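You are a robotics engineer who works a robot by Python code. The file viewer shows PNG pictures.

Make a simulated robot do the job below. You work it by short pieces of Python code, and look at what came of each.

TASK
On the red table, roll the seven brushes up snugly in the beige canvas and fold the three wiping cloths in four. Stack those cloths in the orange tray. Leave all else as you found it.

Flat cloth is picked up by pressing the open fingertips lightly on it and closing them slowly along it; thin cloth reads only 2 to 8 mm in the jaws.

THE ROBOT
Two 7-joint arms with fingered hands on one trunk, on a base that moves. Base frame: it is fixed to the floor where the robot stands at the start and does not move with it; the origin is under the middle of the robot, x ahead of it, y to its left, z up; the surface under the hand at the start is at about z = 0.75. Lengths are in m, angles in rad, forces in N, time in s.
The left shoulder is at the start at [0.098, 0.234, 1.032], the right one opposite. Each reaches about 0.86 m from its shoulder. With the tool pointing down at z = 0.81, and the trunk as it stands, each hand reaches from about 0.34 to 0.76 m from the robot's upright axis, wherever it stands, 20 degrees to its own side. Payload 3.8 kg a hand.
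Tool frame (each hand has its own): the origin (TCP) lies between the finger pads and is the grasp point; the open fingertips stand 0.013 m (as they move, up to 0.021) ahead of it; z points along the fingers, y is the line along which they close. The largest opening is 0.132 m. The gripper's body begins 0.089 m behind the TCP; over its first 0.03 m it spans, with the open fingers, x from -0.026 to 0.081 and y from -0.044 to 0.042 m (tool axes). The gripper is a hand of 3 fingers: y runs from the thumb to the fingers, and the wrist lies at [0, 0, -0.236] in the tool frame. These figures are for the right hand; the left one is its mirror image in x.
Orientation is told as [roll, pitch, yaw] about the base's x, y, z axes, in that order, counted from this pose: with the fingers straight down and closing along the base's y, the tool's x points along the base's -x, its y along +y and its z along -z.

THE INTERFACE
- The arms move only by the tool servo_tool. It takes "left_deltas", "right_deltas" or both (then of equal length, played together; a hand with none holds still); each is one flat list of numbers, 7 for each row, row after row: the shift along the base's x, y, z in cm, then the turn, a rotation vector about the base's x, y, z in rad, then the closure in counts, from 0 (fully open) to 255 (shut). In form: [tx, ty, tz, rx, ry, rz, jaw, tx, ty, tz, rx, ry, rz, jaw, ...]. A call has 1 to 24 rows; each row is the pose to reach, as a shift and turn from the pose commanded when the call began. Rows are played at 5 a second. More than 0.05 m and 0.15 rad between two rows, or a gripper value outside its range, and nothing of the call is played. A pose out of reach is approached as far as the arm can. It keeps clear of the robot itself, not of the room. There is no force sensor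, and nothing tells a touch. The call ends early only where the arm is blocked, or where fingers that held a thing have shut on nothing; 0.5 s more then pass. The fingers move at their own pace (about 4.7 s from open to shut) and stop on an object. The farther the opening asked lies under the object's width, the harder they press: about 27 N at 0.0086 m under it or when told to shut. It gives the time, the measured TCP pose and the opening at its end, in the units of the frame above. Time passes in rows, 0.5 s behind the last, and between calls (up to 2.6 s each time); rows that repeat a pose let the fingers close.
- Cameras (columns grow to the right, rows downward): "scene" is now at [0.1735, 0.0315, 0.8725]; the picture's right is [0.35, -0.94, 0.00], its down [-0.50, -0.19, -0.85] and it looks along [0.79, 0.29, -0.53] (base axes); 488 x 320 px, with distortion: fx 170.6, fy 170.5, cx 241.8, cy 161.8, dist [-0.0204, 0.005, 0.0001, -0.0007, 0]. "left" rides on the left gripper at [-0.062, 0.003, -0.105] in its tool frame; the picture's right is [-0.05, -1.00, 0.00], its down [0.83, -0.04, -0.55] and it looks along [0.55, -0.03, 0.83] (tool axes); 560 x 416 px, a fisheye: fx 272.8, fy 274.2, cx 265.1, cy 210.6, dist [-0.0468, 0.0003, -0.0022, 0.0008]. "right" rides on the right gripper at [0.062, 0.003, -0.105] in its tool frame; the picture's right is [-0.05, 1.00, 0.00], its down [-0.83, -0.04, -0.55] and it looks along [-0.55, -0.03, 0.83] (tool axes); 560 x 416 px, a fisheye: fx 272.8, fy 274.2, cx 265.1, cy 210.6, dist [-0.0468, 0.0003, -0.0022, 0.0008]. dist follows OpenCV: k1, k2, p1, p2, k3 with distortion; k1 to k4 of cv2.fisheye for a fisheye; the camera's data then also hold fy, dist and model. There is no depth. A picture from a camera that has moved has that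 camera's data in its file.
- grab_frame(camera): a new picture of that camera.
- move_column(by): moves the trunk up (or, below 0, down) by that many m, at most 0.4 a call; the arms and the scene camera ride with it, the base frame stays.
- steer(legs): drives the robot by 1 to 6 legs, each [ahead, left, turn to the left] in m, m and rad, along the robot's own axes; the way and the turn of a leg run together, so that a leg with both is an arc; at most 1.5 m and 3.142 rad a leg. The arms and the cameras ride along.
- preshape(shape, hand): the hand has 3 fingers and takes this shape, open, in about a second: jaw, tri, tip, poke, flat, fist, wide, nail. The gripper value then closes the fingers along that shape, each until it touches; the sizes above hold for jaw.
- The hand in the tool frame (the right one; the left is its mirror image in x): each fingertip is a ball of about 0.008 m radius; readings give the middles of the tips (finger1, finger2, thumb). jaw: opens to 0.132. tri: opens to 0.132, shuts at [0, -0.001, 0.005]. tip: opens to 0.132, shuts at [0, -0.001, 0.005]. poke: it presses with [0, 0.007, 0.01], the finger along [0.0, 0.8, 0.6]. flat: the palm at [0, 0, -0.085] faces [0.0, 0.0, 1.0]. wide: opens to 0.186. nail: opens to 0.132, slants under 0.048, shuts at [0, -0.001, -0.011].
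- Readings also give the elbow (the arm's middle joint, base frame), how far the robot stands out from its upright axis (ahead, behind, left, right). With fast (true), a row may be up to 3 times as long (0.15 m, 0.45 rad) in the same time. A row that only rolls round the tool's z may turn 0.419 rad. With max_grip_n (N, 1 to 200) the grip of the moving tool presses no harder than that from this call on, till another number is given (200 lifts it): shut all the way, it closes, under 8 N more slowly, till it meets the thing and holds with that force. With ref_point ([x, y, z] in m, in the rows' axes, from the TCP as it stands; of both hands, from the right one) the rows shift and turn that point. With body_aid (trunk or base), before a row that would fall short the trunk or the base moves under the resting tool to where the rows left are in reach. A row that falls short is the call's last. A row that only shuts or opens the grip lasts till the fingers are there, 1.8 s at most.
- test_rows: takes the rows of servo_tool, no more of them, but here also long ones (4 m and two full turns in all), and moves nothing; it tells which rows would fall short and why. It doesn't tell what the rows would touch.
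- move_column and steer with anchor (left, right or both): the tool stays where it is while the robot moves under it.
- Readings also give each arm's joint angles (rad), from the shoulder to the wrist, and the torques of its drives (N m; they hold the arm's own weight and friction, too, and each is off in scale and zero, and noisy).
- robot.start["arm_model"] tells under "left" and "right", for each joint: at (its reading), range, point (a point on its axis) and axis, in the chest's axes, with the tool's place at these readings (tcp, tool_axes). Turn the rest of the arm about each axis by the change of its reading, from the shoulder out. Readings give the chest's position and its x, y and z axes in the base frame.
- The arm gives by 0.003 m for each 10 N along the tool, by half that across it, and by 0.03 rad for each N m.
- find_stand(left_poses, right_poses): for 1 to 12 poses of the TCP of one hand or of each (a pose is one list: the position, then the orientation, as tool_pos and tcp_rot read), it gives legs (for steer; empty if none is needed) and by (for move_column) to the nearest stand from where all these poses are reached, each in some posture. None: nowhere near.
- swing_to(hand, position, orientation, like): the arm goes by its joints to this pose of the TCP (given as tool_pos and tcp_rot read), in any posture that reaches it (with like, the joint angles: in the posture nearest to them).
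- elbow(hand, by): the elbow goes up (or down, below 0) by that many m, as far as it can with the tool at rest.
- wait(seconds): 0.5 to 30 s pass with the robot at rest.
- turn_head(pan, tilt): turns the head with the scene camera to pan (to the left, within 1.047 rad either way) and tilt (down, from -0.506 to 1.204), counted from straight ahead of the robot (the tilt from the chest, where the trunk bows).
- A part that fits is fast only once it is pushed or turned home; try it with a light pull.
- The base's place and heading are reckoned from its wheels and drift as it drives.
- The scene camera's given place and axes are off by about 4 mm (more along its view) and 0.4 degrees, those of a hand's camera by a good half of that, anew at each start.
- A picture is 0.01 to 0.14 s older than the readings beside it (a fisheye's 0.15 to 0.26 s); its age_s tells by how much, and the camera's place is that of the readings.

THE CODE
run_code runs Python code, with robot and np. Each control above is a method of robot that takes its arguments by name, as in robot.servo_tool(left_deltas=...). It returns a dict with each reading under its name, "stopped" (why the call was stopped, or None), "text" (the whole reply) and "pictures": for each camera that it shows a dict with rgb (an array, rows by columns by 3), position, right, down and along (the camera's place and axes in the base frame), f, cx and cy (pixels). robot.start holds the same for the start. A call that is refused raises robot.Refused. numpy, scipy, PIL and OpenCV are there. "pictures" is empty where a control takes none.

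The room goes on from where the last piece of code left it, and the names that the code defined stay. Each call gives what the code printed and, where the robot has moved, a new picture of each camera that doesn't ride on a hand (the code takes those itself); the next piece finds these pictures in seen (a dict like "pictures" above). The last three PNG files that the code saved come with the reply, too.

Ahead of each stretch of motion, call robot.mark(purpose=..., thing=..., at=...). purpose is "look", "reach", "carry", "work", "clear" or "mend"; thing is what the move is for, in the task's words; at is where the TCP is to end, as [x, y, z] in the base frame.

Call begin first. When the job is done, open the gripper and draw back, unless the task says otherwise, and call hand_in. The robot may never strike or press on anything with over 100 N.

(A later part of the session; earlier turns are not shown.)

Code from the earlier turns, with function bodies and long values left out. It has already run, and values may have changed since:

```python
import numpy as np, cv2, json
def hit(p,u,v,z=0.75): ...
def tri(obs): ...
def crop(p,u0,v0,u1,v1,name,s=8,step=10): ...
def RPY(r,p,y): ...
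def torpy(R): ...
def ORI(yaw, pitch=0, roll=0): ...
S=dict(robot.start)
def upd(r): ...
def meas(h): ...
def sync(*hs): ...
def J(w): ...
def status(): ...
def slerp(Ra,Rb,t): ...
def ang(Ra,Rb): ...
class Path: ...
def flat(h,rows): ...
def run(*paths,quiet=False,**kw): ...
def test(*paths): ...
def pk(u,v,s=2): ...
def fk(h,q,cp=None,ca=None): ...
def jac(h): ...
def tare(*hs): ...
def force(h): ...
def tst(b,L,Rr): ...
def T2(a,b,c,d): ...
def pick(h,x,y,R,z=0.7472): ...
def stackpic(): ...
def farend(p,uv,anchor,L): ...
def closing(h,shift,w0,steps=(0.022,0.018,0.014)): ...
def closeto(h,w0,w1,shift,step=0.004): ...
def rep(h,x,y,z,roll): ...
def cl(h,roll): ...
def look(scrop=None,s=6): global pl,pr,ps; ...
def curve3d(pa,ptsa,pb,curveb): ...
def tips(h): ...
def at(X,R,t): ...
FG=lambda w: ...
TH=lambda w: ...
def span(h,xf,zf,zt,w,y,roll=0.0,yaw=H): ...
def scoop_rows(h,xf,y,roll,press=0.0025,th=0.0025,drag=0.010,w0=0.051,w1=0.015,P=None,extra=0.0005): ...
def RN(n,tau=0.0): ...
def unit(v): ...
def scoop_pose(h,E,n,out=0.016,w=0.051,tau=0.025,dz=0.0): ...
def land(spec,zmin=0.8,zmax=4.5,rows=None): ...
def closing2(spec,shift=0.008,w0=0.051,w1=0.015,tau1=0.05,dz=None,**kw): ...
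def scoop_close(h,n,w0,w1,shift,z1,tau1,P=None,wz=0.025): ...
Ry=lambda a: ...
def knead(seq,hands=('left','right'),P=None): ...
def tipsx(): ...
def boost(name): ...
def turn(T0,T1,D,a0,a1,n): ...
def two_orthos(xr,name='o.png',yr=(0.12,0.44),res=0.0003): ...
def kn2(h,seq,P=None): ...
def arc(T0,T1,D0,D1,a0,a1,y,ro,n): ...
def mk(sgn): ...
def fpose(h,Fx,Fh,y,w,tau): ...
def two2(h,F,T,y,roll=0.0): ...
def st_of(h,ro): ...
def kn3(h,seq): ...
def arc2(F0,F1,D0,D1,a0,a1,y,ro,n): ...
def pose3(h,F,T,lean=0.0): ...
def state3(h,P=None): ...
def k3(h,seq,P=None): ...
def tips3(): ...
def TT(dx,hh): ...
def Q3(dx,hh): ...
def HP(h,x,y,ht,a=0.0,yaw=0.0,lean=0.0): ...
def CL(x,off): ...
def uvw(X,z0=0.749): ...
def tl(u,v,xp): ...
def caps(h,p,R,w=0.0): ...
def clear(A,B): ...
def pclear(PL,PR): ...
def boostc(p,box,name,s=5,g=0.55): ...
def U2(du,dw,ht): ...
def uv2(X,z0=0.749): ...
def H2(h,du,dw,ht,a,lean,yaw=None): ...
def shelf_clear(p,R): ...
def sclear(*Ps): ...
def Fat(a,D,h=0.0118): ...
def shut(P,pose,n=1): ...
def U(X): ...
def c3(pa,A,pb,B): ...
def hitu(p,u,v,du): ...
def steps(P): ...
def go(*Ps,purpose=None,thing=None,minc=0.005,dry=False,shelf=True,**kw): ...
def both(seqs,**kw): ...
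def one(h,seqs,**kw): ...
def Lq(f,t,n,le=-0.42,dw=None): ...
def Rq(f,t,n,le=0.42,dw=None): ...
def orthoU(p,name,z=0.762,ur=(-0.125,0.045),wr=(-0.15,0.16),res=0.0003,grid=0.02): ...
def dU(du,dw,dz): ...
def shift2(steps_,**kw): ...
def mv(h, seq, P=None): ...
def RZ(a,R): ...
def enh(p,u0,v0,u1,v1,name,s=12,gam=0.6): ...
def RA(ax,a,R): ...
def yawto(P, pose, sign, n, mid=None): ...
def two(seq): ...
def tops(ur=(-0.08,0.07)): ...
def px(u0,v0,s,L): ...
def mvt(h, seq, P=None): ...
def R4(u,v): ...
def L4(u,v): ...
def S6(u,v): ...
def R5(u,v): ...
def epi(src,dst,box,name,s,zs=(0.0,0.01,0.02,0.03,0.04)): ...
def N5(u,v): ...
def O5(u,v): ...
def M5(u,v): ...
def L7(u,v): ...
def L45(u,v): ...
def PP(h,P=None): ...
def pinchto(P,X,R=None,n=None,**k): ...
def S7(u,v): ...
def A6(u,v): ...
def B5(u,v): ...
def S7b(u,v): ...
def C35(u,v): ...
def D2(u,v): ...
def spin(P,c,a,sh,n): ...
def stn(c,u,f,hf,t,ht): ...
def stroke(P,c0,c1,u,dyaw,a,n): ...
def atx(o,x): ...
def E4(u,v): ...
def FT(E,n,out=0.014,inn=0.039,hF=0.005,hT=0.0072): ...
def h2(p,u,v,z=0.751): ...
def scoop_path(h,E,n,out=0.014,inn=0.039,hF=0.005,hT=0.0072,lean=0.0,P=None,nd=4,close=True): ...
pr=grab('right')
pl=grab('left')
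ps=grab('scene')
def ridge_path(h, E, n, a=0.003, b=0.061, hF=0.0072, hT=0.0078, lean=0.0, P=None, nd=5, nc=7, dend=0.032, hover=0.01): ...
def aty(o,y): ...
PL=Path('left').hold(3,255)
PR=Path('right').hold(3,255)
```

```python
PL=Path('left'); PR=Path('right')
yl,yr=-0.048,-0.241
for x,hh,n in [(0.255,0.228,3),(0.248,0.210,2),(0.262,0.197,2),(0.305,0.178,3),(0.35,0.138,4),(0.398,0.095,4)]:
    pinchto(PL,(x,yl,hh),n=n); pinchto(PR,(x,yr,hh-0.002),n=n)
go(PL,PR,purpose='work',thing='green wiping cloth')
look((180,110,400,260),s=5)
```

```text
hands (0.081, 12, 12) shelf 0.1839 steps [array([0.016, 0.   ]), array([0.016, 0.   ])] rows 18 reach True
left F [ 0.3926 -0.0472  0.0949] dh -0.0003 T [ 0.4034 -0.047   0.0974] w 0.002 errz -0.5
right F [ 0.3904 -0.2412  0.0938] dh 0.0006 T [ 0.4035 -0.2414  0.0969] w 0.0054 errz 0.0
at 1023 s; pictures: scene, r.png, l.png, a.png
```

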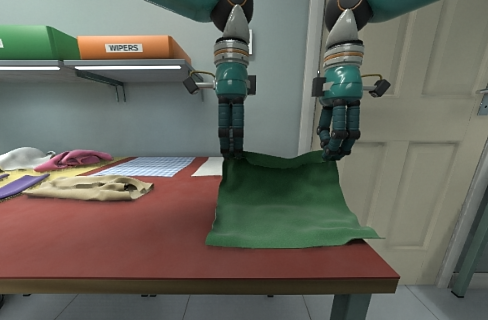

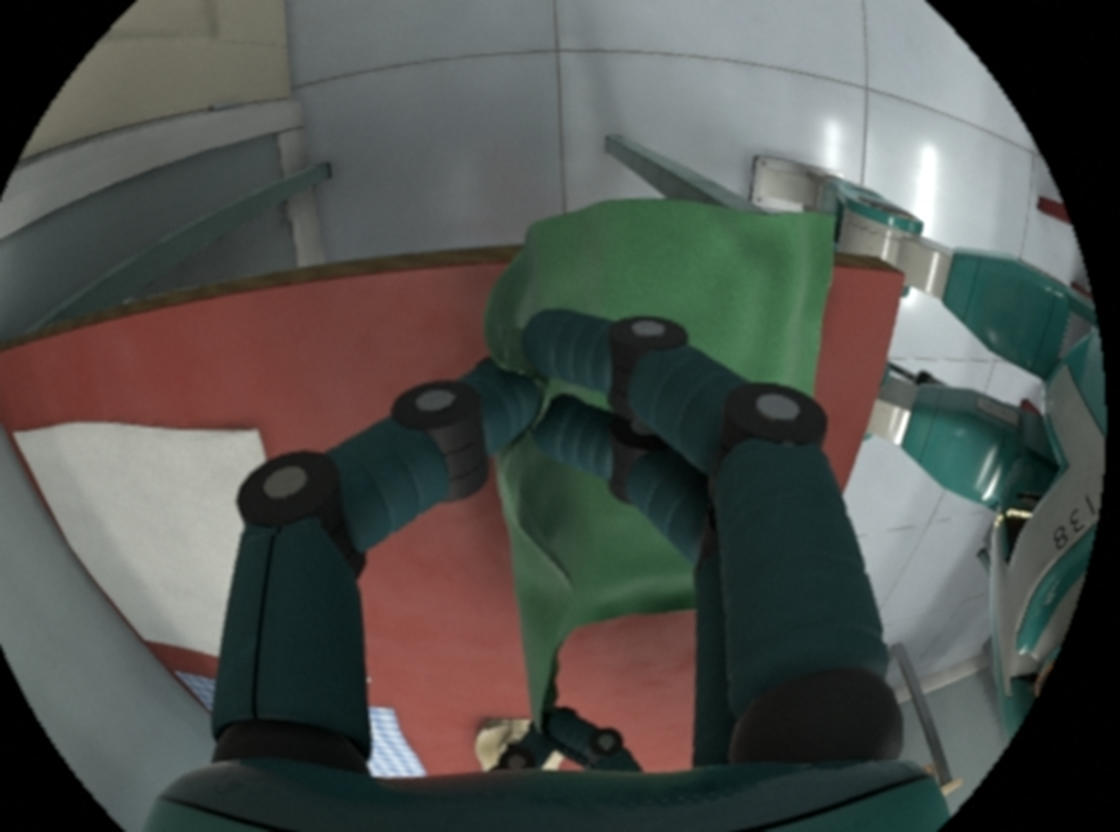

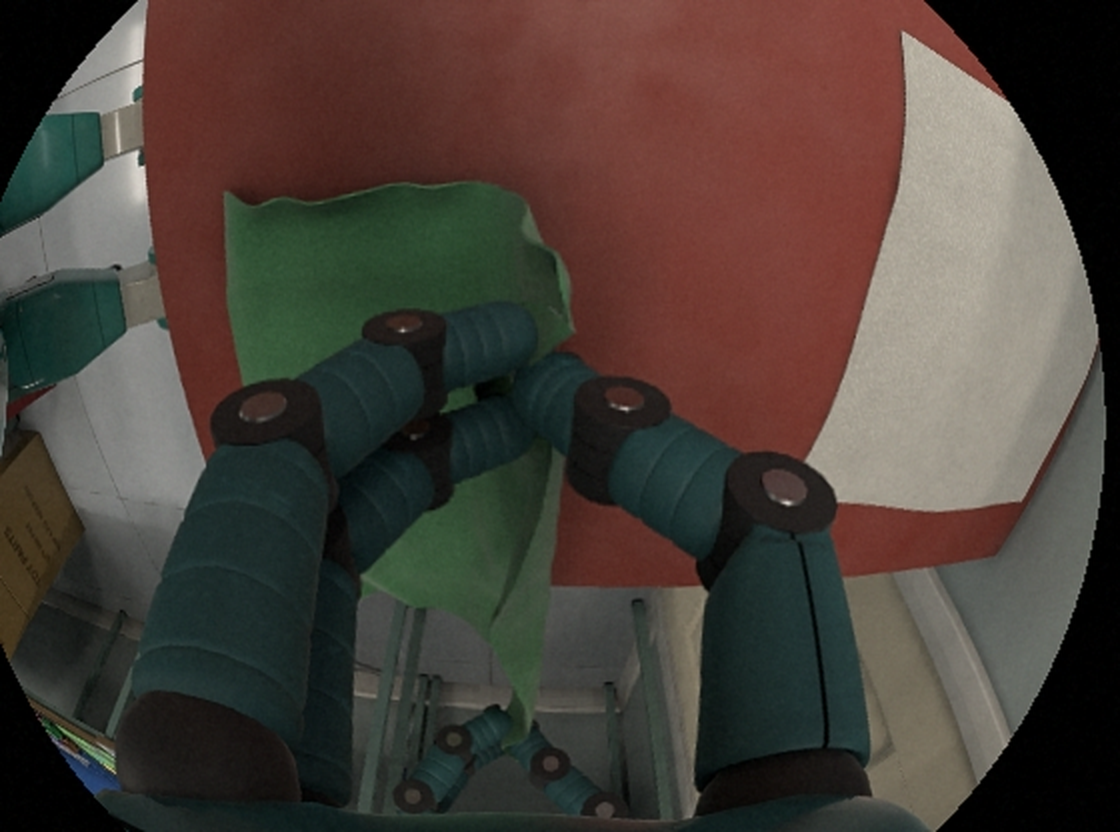

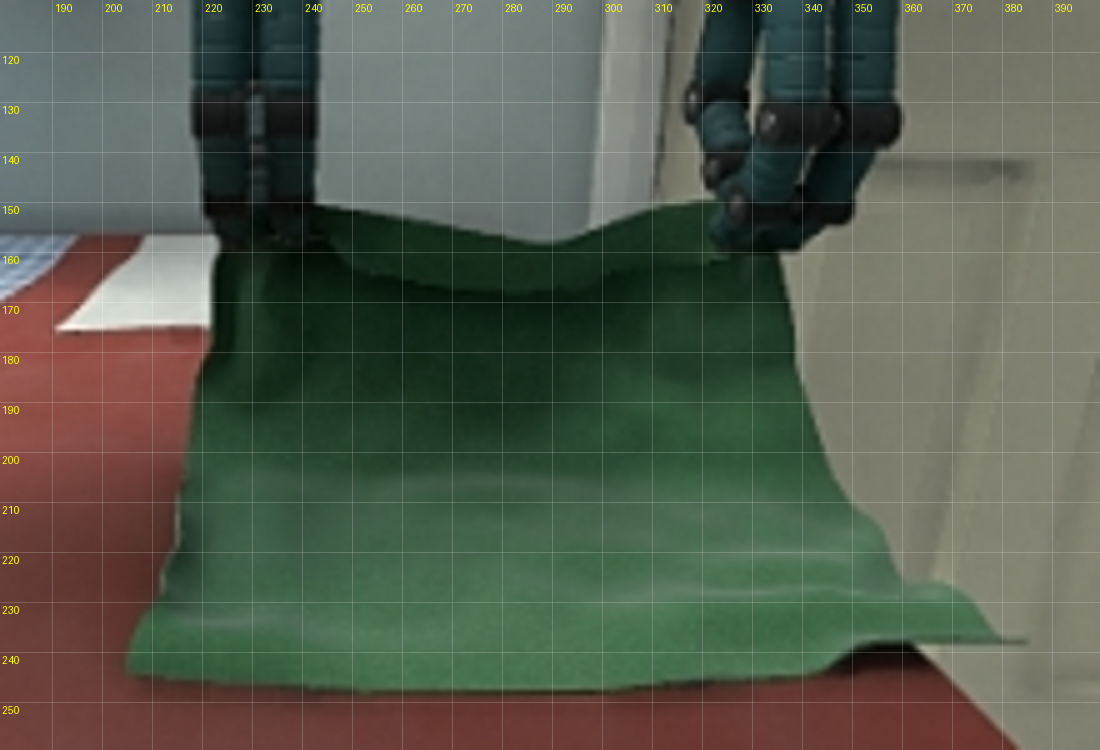

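```python
print('L',h2(pl,225,192,0.749),h2(pl,420,183,0.749),hit(ps,205,244,0.751).round(4),hit(ps,270,247.5,0.751).round(4))
print('R',tri([(pr,834/2,213/2),(ps,385,238)]),h2(pr,834,213,0.757),h2(pr,620,199,0.753),h2(pr,815,380,0.752),'edge',h2(pr,900,271,0.7505),h2(pr,500,260,0.7505))
```

```text
L [ 0.2703 -0.0134  0.749 ] [ 0.3552 -0.0165  0.749 ] [ 0.2647 -0.0181  0.751 ] [ 0.2583 -0.1025  0.751 ]
R (array([ 0.27202663, -0.2654023 ,  0.75226372]), [0.0018754647012119983, 0.001875464701211951]) [ 0.2736 -0.2677  0.757 ] [ 0.3636 -0.2671  0.753 ] [ 0.2662 -0.1863  0.752 ] edge [ 0.2262 -0.2433  0.7505] [ 0.4097 -0.2438  0.7505]
at 1023 s; pictures: none, as the robot has not moved
```

```python
PL=Path('left'); PR=Path('right'); RH=RN((1,0))
for x,hh,t,yl,n in [(0.368,0.088,0.15,-0.045,2),(0.328,0.062,0.45,-0.041,3),(0.303,0.032,0.6,-0.039,3),(0.297,0.019,0.6,-0.039,2)]:
    R=RA([0,1,0],t,RH); pinchto(PL,(x,yl,hh),R,n=n); pinchto(PR,(x,-0.241,hh),R,n=n)
go(PL,PR,purpose='work',thing='green wiping cloth')
look((180,150,400,260),s=5)
```

```text
hands (0.0825, 12, 12) shelf 0.1525 steps [array([0.016, 0.1  ]), array([0.016, 0.1  ])] rows 10 reach True
left F [ 0.2924 -0.0388  0.0227] dh 0.0005 T [ 0.3027 -0.0386  0.0187] w 0.002 errz 0.0
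right F [ 0.2908 -0.2409  0.0241] dh 0.0002 T [ 0.3038 -0.241   0.0191] w 0.0052 errz -0.2
at 1025 s; pictures: scene, r.png, l.png, a.png
```

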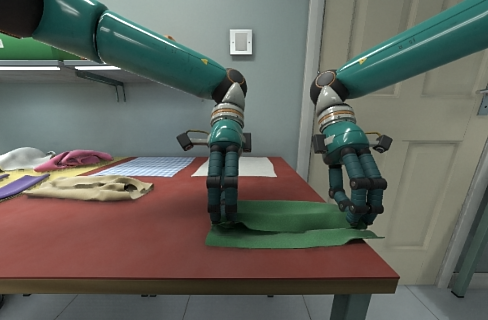

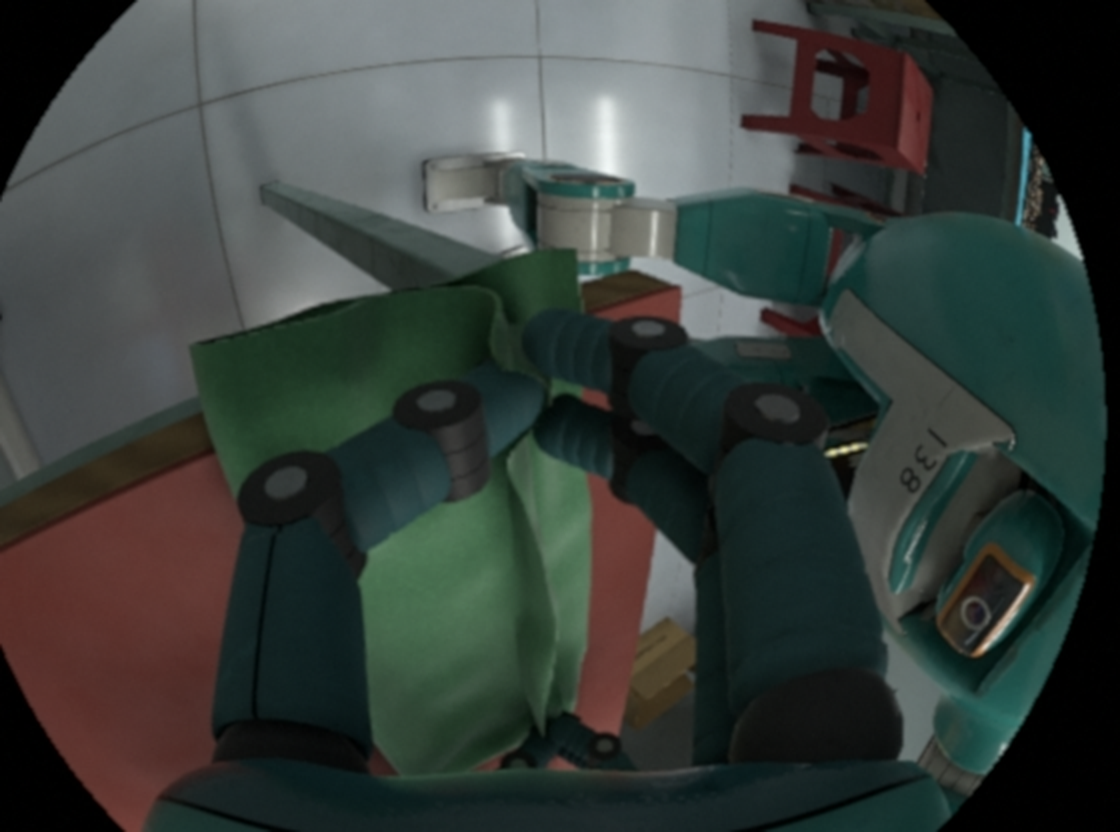

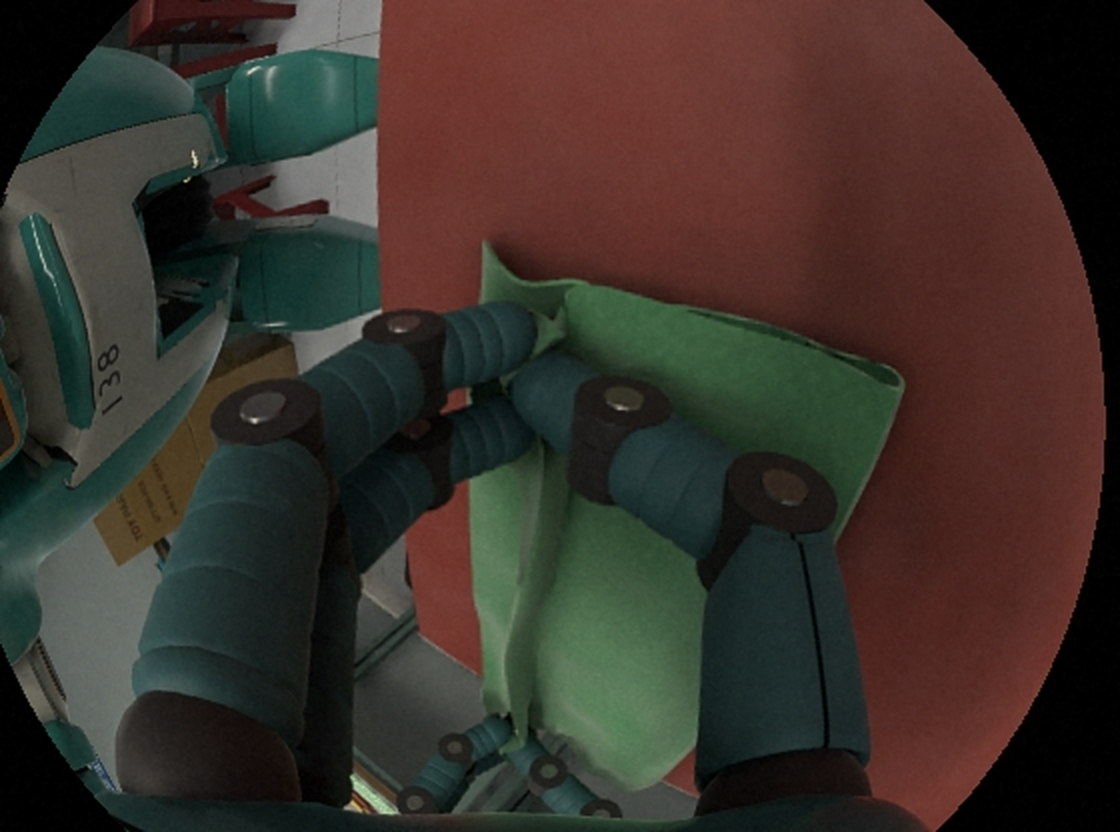

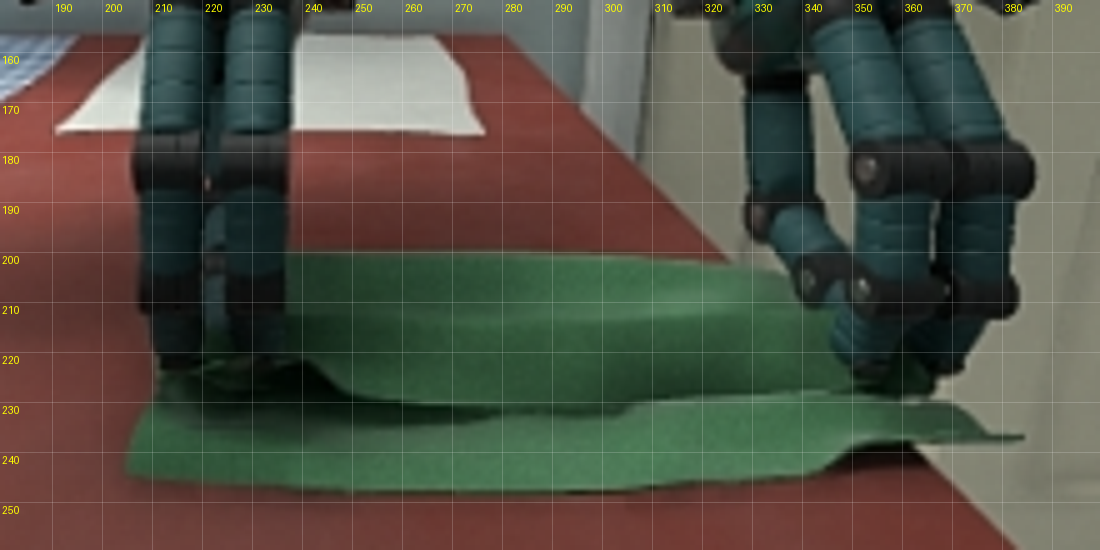

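```python
print('L corner',h2(pl,485,239,0.750),'fold',h2(pl,905,385,0.752),' R corner',h2(pr,575,249,0.753),'fold',h2(pr,192,346,0.753))
print('hem mid',hit(ps,290,232,0.754).round(4),hit(ps,290,247.7,0.751).round(4))
```

```text
L corner [ 0.2687 -0.0131  0.75  ] fold [ 0.3748 -0.0154  0.752 ]  R corner [ 0.2696 -0.2644  0.753 ] fold [ 0.3662 -0.2688  0.753 ]
hem mid [ 0.285  -0.1354  0.754 ] [ 0.2579 -0.1281  0.751 ]
at 1025 s; pictures: none, as the robot has not moved
```

```python
PL=Path('left'); PR=Path('right')
pinchto(PL,(0.299,-0.039,0.0095),RH,n=5); pinchto(PR,(0.299,-0.239,0.0095),RH,n=5)
k3('left',[((0.284,-0.039,0.0082),(0.306,-0.039,0.0085),0,2),((0.250,-0.039,0.0075),(0.306,-0.039,0.0085),0,7)],PL)
k3('right',[((0.284,-0.239,0.0082),(0.306,-0.239,0.0085),0,2),((0.250,-0.239,0.0075),(0.306,-0.239,0.0085),0,7)],PR)
go(PL,PR,purpose='work',thing='green wiping cloth')
look((180,150,400,260),s=5)
```

```text
hands (0.088, 12, 12) shelf 0.1806 steps [array([0.002, 0.12 ]), array([0.002, 0.12 ])] rows 14 reach True
left F [ 0.251  -0.0388  0.0094] dh 0.0001 T [ 0.3117 -0.0395  0.0095] w 0.0441 errz 1.2
right F [ 0.2504 -0.2386  0.0092] dh 0.0005 T [ 0.3124 -0.2388  0.0104] w 0.0441 errz 1.1
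at 1029 s; pictures: scene, r.png, l.png, a.png
```

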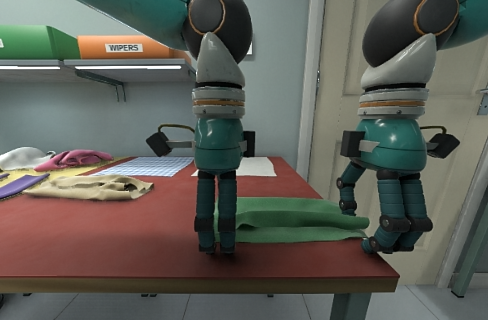

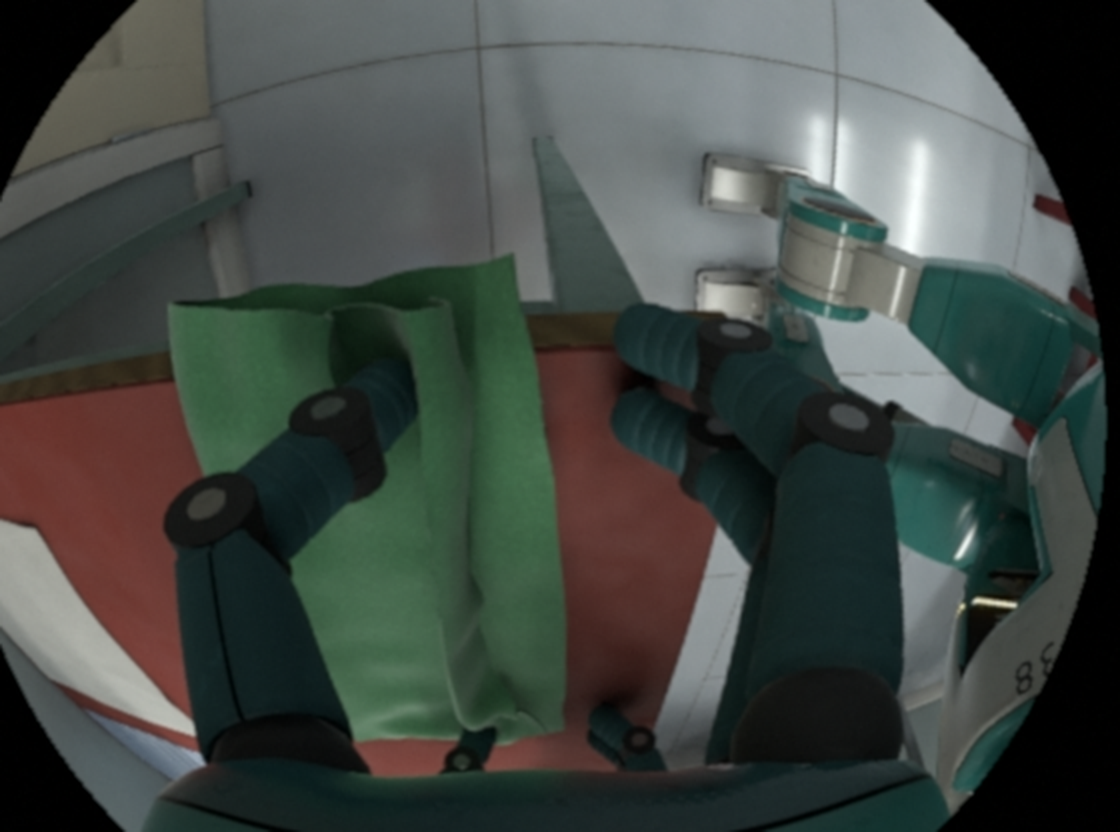

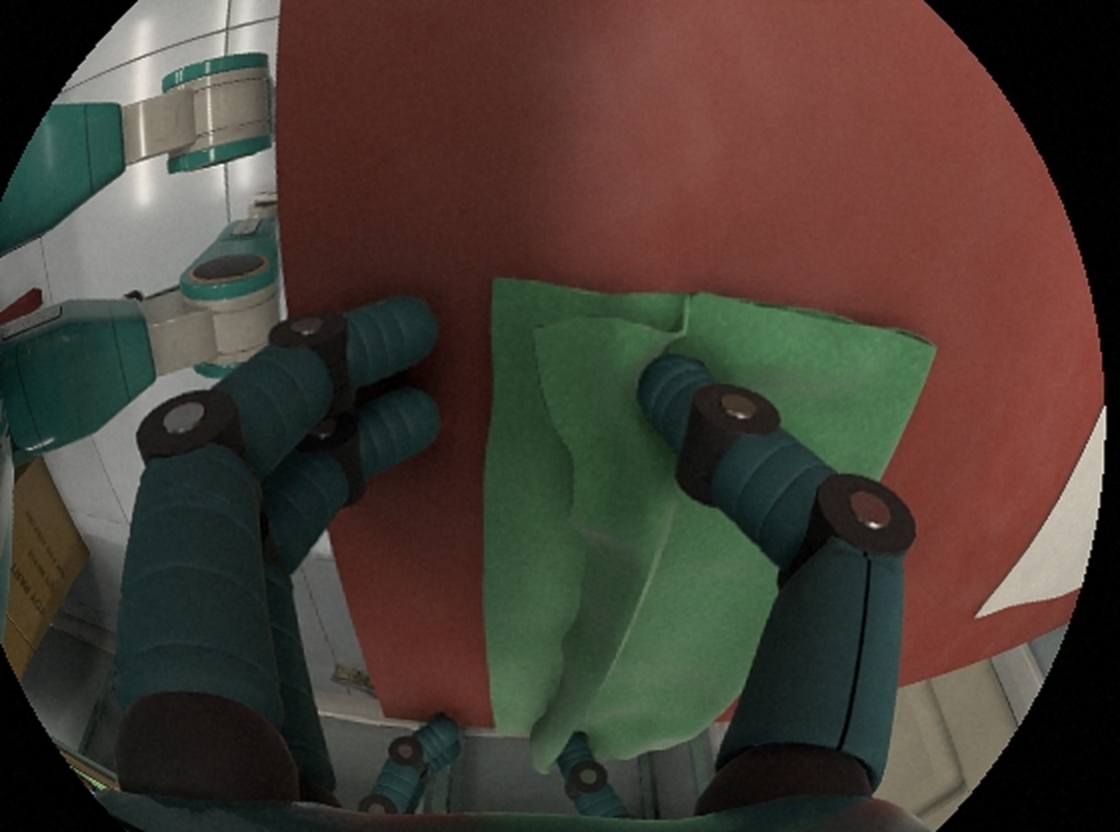

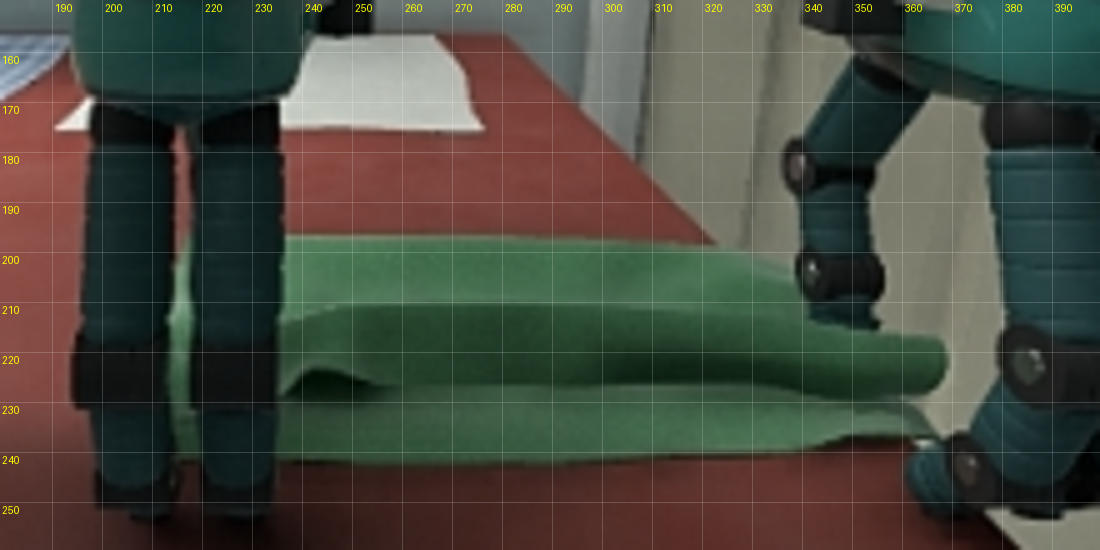

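```python
print('bottom edge',h2(pl,494,279,0.749),h2(pl,484,550,0.749),h2(pr,513,255,0.753),h2(pr,556,500,0.752))
print('fold',h2(pl,935,348,0.751),h2(pr,170,305,0.753))
print('hem edge L',h2(pl,535,328,0.752),h2(pl,573,480,0.752),h2(pl,578,620,0.752),' R',h2(pr,468,420,0.757),h2(pr,472,560,0.755))
print('ridge top',h2(pl,668,540,0.768),h2(pl,640,610,0.77),h2(pr,420,440,0.772),h2(pr,440,610,0.772))
for u,v in [(280,210.5),(320,211.5),(355,216)]: print((atx((ps,u,v),0.308)-[0,0,0.75]).round(3))
for u,v in [(280,226.5),(320,226.5),(355,228.5)]: print(hit(ps,u,v,0.753).round(3))
enh(pr,140,115,290,220,'e1.png',s=7,gam=0.7)
```

```text
bottom edge [ 0.2682 -0.0167  0.749 ] [ 0.2663 -0.1038  0.749 ] [ 0.2808 -0.2678  0.753 ] [ 0.2731 -0.1952  0.752 ]
fold [ 0.3955 -0.0207  0.751 ] [ 0.3749 -0.2666  0.753 ]
hem edge L [ 0.278  -0.0271  0.752 ] [ 0.2909 -0.071   0.752 ] [ 0.2997 -0.1361  0.752 ]  R [ 0.2946 -0.2275  0.757 ] [ 0.3002 -0.1736  0.755 ]
ridge top [ 0.3162 -0.0774  0.768 ] [ 0.3139 -0.1058  0.77  ] [ 0.3037 -0.2326  0.772 ] [ 0.3094 -0.1696  0.772 ]
[ 0.308 -0.125  0.024]
[ 0.308 -0.187  0.022]
[ 0.308 -0.243  0.013]
[ 0.298 -0.124  0.753]
[ 0.297 -0.184  0.753]
[ 0.291 -0.234  0.753]
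at 1029 s; pictures: e1.png
```

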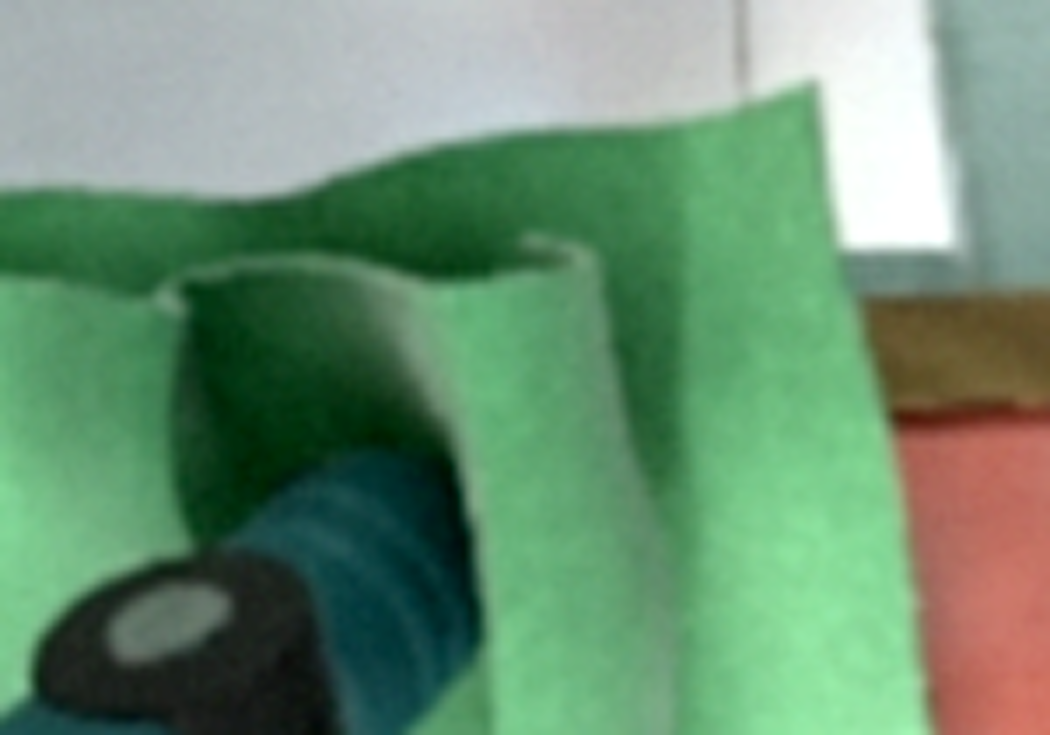

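```python
def iron(h,y0,y1,xr,xt,xe,P=None):
    s=state3(h,P)
    return k3(h,[((s[0],y0,0.022),(s[3]+0.008,y0,0.028),0,2),((xr-0.034,y1,0.021),(xt-0.012,y1,0.026),0,4),
                 ((xr-0.008,y1,0.017),(xt,y1,0.017),0,4),((xr-0.006,y1,0.0078),(xt,y1,0.0074),0,3),((xe,y1,0.0074),(xt,y1,0.0074),0,8)],P)
PL=iron('left',-0.039,-0.066,0.314,0.364,0.276); PR=iron('right',-0.239,-0.218,0.307,0.356,0.272)
go(PL,PR,purpose='work',thing='green wiping cloth')
look((180,150,400,260),s=5)
```

```text
hands (0.0403, 12, 12) shelf 0.243 steps [array([0.011, 0.042]), array([0.009, 0.042])] rows 21 reach True
left F [ 0.277  -0.0658  0.0088] dh -0.0001 T [ 0.3649 -0.0661  0.0086] w 0.0718 errz 1.1
right F [ 0.2744 -0.2179  0.0094] dh 0.0005 T [ 0.358  -0.2174  0.0083] w 0.0664 errz 1.3
at 1034 s; pictures: scene, r.png, l.png, a.png
```

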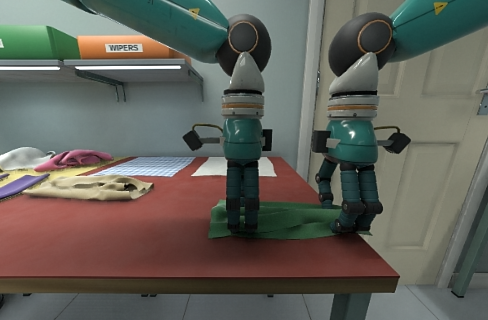

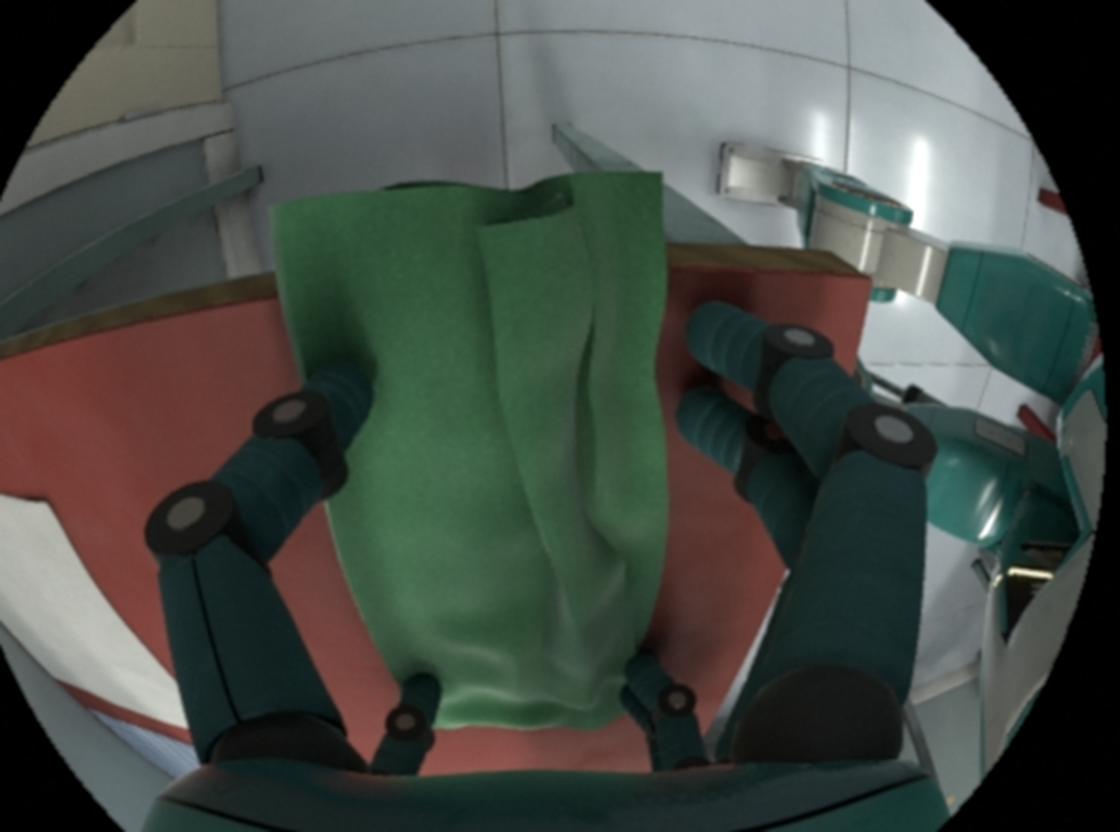

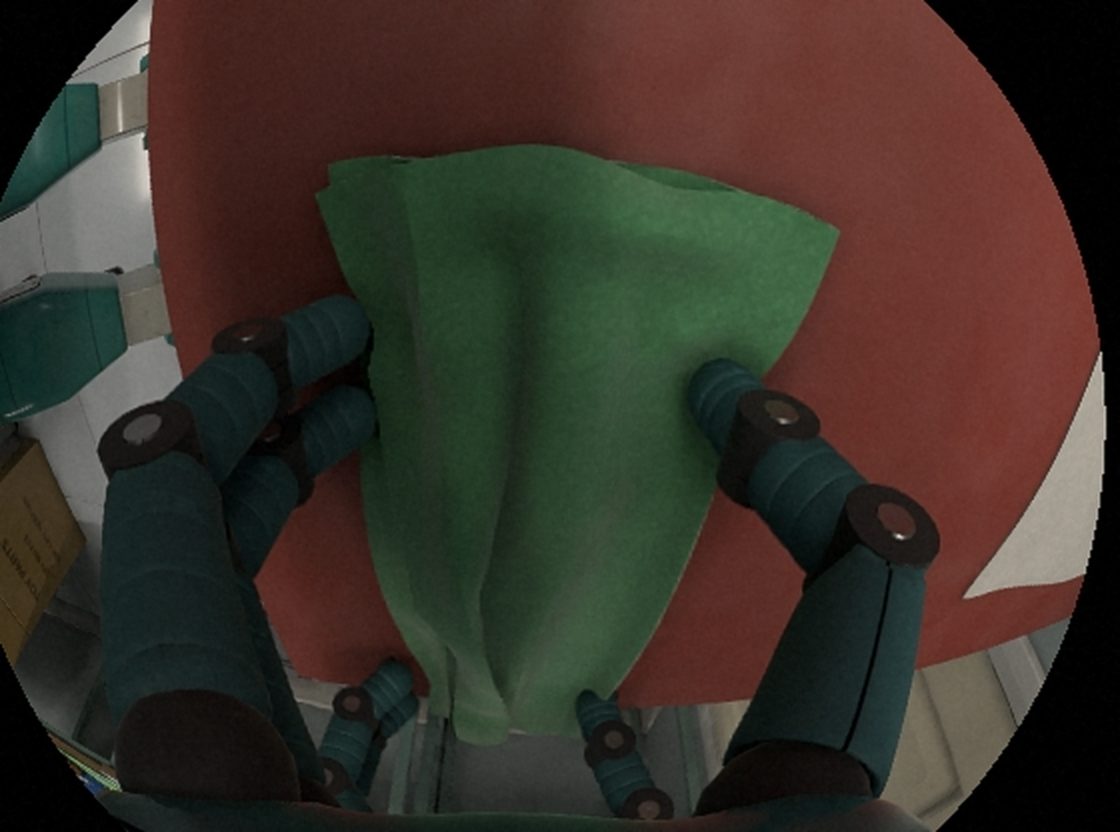

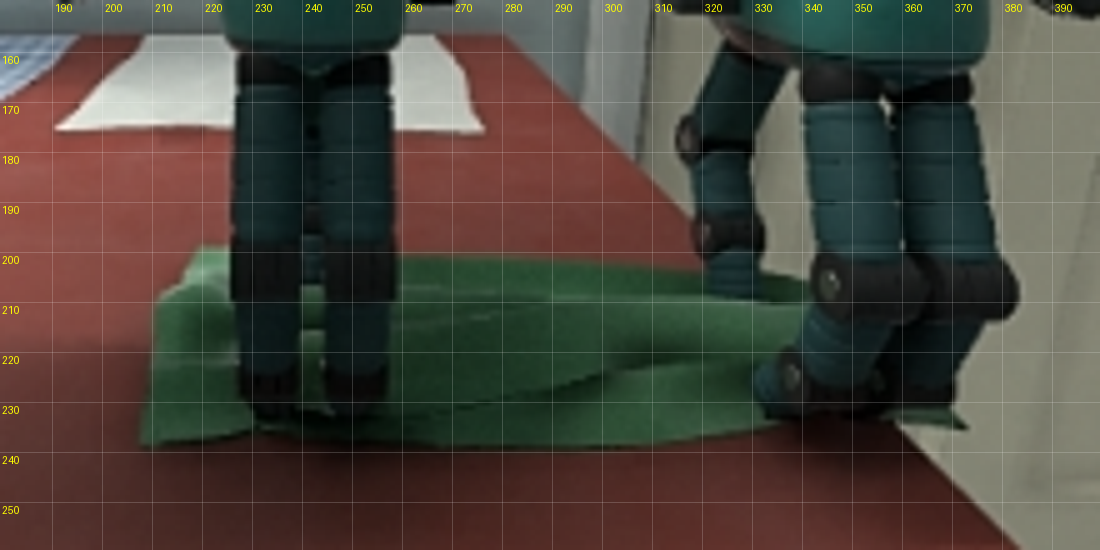

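```python
print('L corners',h2(pl,330,165,0.749),h2(pl,316,197,0.753),'fold',h2(pl,838,232,0.751))
print('L hump',h2(pl,520,290,0.77),h2(pl,505,450,0.77),h2(pl,530,145,0.765),'edge',h2(pl,372,330,0.751))
print('R pleat',h2(pr,480,228,0.768),h2(pr,497,380,0.768),h2(pr,575,210,0.76),h2(pr,590,330,0.76),'bottom',h2(pr,662,172,0.753),h2(pr,657,370,0.752),'fold',h2(pr,273,207,0.753))
for u,v in [(215,208),(270,208),(330,210)]: print((atx((ps,u,v),0.32)-[0,0,0.75]).round(3))
```

```text
L corners [ 0.2725 -0.0169  0.749 ] [ 0.2704 -0.0236  0.753 ] fold [ 0.3898 -0.0222  0.751 ]
L hump [ 0.3165 -0.0387  0.77  ] [ 0.3148 -0.0755  0.77  ] [ 0.3168 -0.0118  0.765 ] edge [ 0.2812 -0.0569  0.751 ]
R pleat [ 0.3227 -0.2576  0.768 ] [ 0.322  -0.2245  0.768 ] [ 0.304  -0.2585  0.76  ] [ 0.3013 -0.2315  0.76  ] bottom [ 0.2843 -0.2657  0.753 ] [ 0.2834 -0.2163  0.752 ] fold [ 0.3716 -0.2657  0.753 ]
[ 0.32  -0.024  0.022]
[ 0.32  -0.112  0.022]
[ 0.32  -0.209  0.017]
at 1034 s; pictures: none, as the robot has not moved
```

```python
PL=k3('left',[((0.275,-0.066,0.024),(0.364,-0.066,0.024),0,2),((0.286,-0.043,0.026),(0.346,-0.043,0.026),0,5),((0.289,-0.043,0.0105),(0.343,-0.043,0.0095),0,3),((0.300,-0.043,0.0105),(0.332,-0.043,0.0100),0,4)])
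PR=k3('right',[((0.273,-0.218,0.024),(0.357,-0.218,0.024),0,2),((0.285,-0.234,0.026),(0.342,-0.234,0.026),0,5),((0.289,-0.234,0.012),(0.339,-0.234,0.009),0,3),((0.298,-0.234,0.012),(0.330,-0.234,0.010),0,4)])
PL.hold(4,255); PR.hold(4,255)
go(PL,PR,purpose='mend',thing='green wiping cloth',max_grip_n=20)
if min(S['left_width'],S['right_width'])>0.0015:
    PL=Path('left'); PR=Path('right'); pinchto(PL,(0.325,-0.040,0.06),RH,n=4); pinchto(PR,(0.325,-0.230,0.06),RH,n=4)
    go(PL,PR,purpose='mend',thing='green wiping cloth')
look((180,130,400,260),s=5)
```

```text
hands (0.0402, 12, 12) shelf 0.2431 steps [array([0.008, 0.008]), array([0.008, 0.023])] rows 18 reach True
left F [ 0.3079 -0.0436  0.0128] dh 0.0001 T [ 0.3187 -0.0429  0.015 ] w 0.0065 errz 0.4
right F [ 0.3057 -0.2336  0.0138] dh -0.0002 T [ 0.3183 -0.2336  0.0164] w 0.0061 errz 1.0
hands (0.078, 12, 12) shelf 0.2419 steps [array([0.013, 0.016]), array([0.012, 0.027])] rows 4 reach True
left F [ 0.3173 -0.0403  0.0617] dh 0.0007 T [ 0.3278 -0.0401  0.065 ] w 0.0047 errz 0.7
right F [ 0.318  -0.2301  0.0602] dh -0.0001 T [ 0.3293 -0.2299  0.0641] w 0.0052 errz -0.5
at 1040 s; pictures: scene, r.png, l.png, a.png
```

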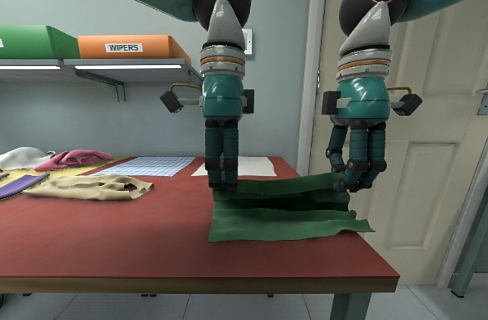

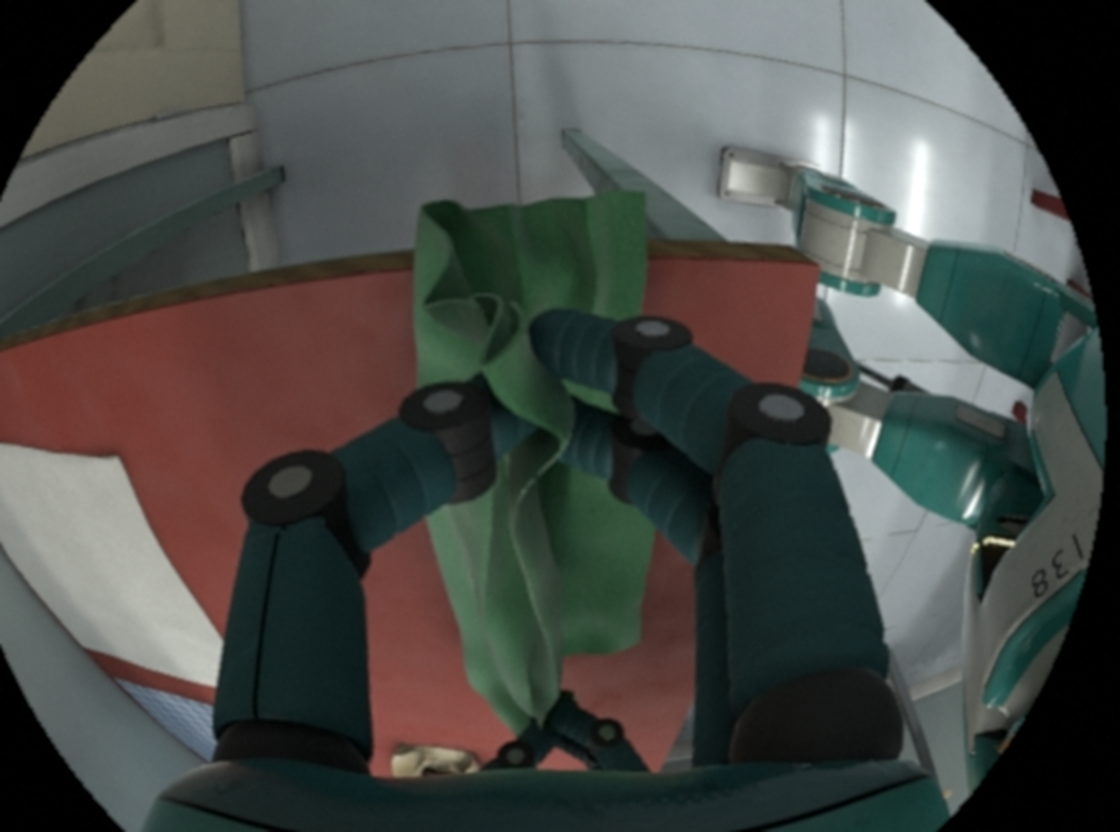

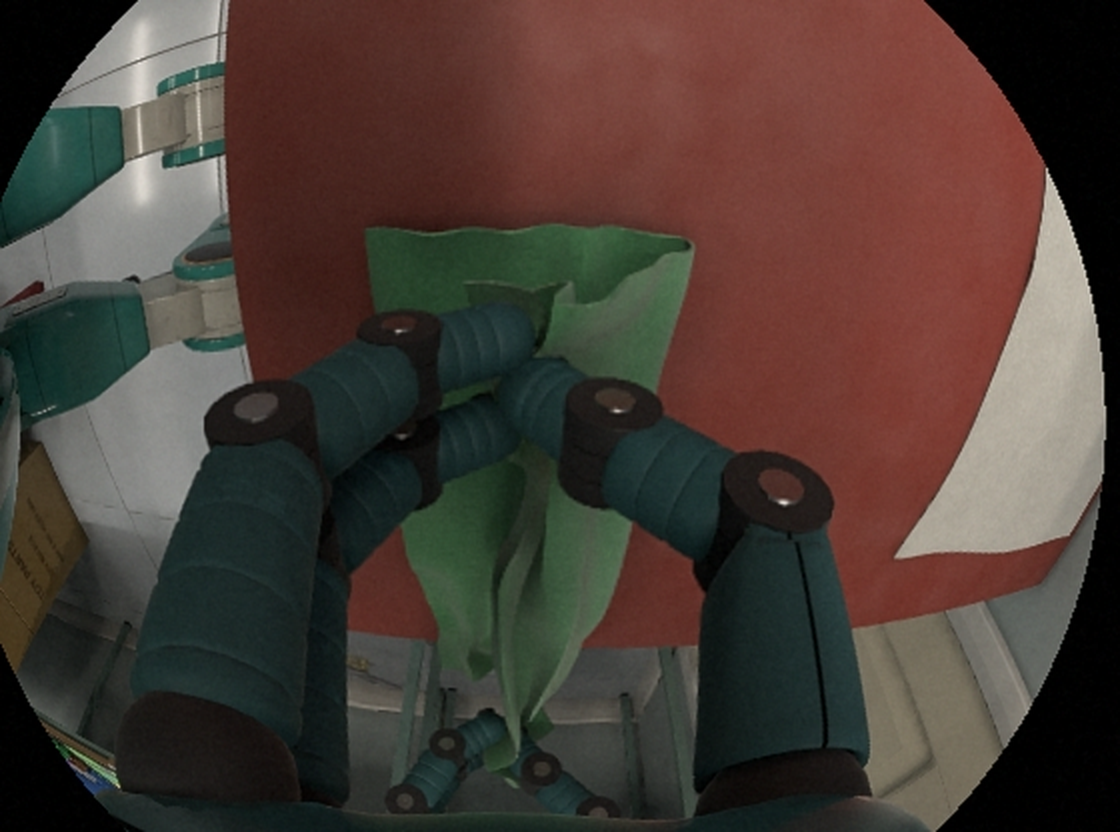

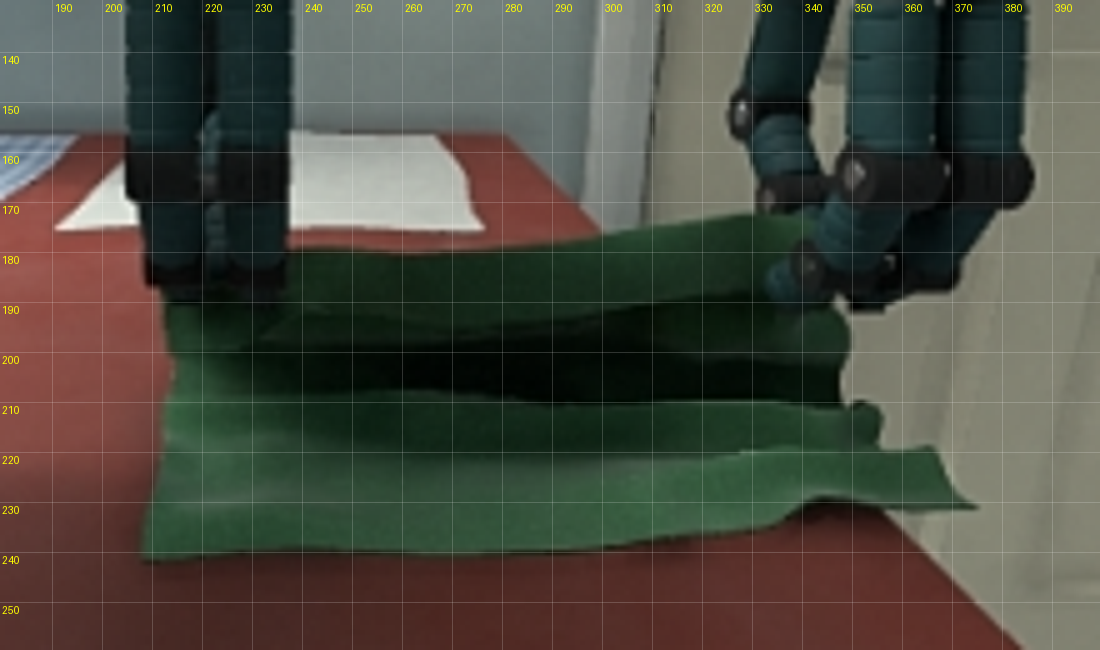

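```python
PL=Path('left'); PR=Path('right')
for x,dy,hh,n in [(0.36,0.01,0.15,4),(0.42,0.03,0.25,4),(0.49,0.04,0.25,3)]:
    pinchto(PL,(x,-0.040+dy,hh),n=n); pinchto(PR,(x,-0.232+dy,hh),n=n)
go(PL,PR,purpose='mend',thing='green wiping cloth')
look((170,50,350,210),s=6)
```

```text
hands (0.0785, 12, 12) shelf 0.0986 steps [array([0.03, 0.  ]), array([0.03, 0.  ])] rows 11 reach True
left F [4.822e-01 4.000e-04 2.512e-01] dh 0.0008 T [0.4927 0.0007 0.2544] w 0.0045 errz 0.1
right F [ 0.4826 -0.1918  0.2497] dh 0.0 T [ 0.4939 -0.1916  0.2537] w 0.0052 errz -0.9
at 1043 s; pictures: scene, r.png, l.png, a.png
```

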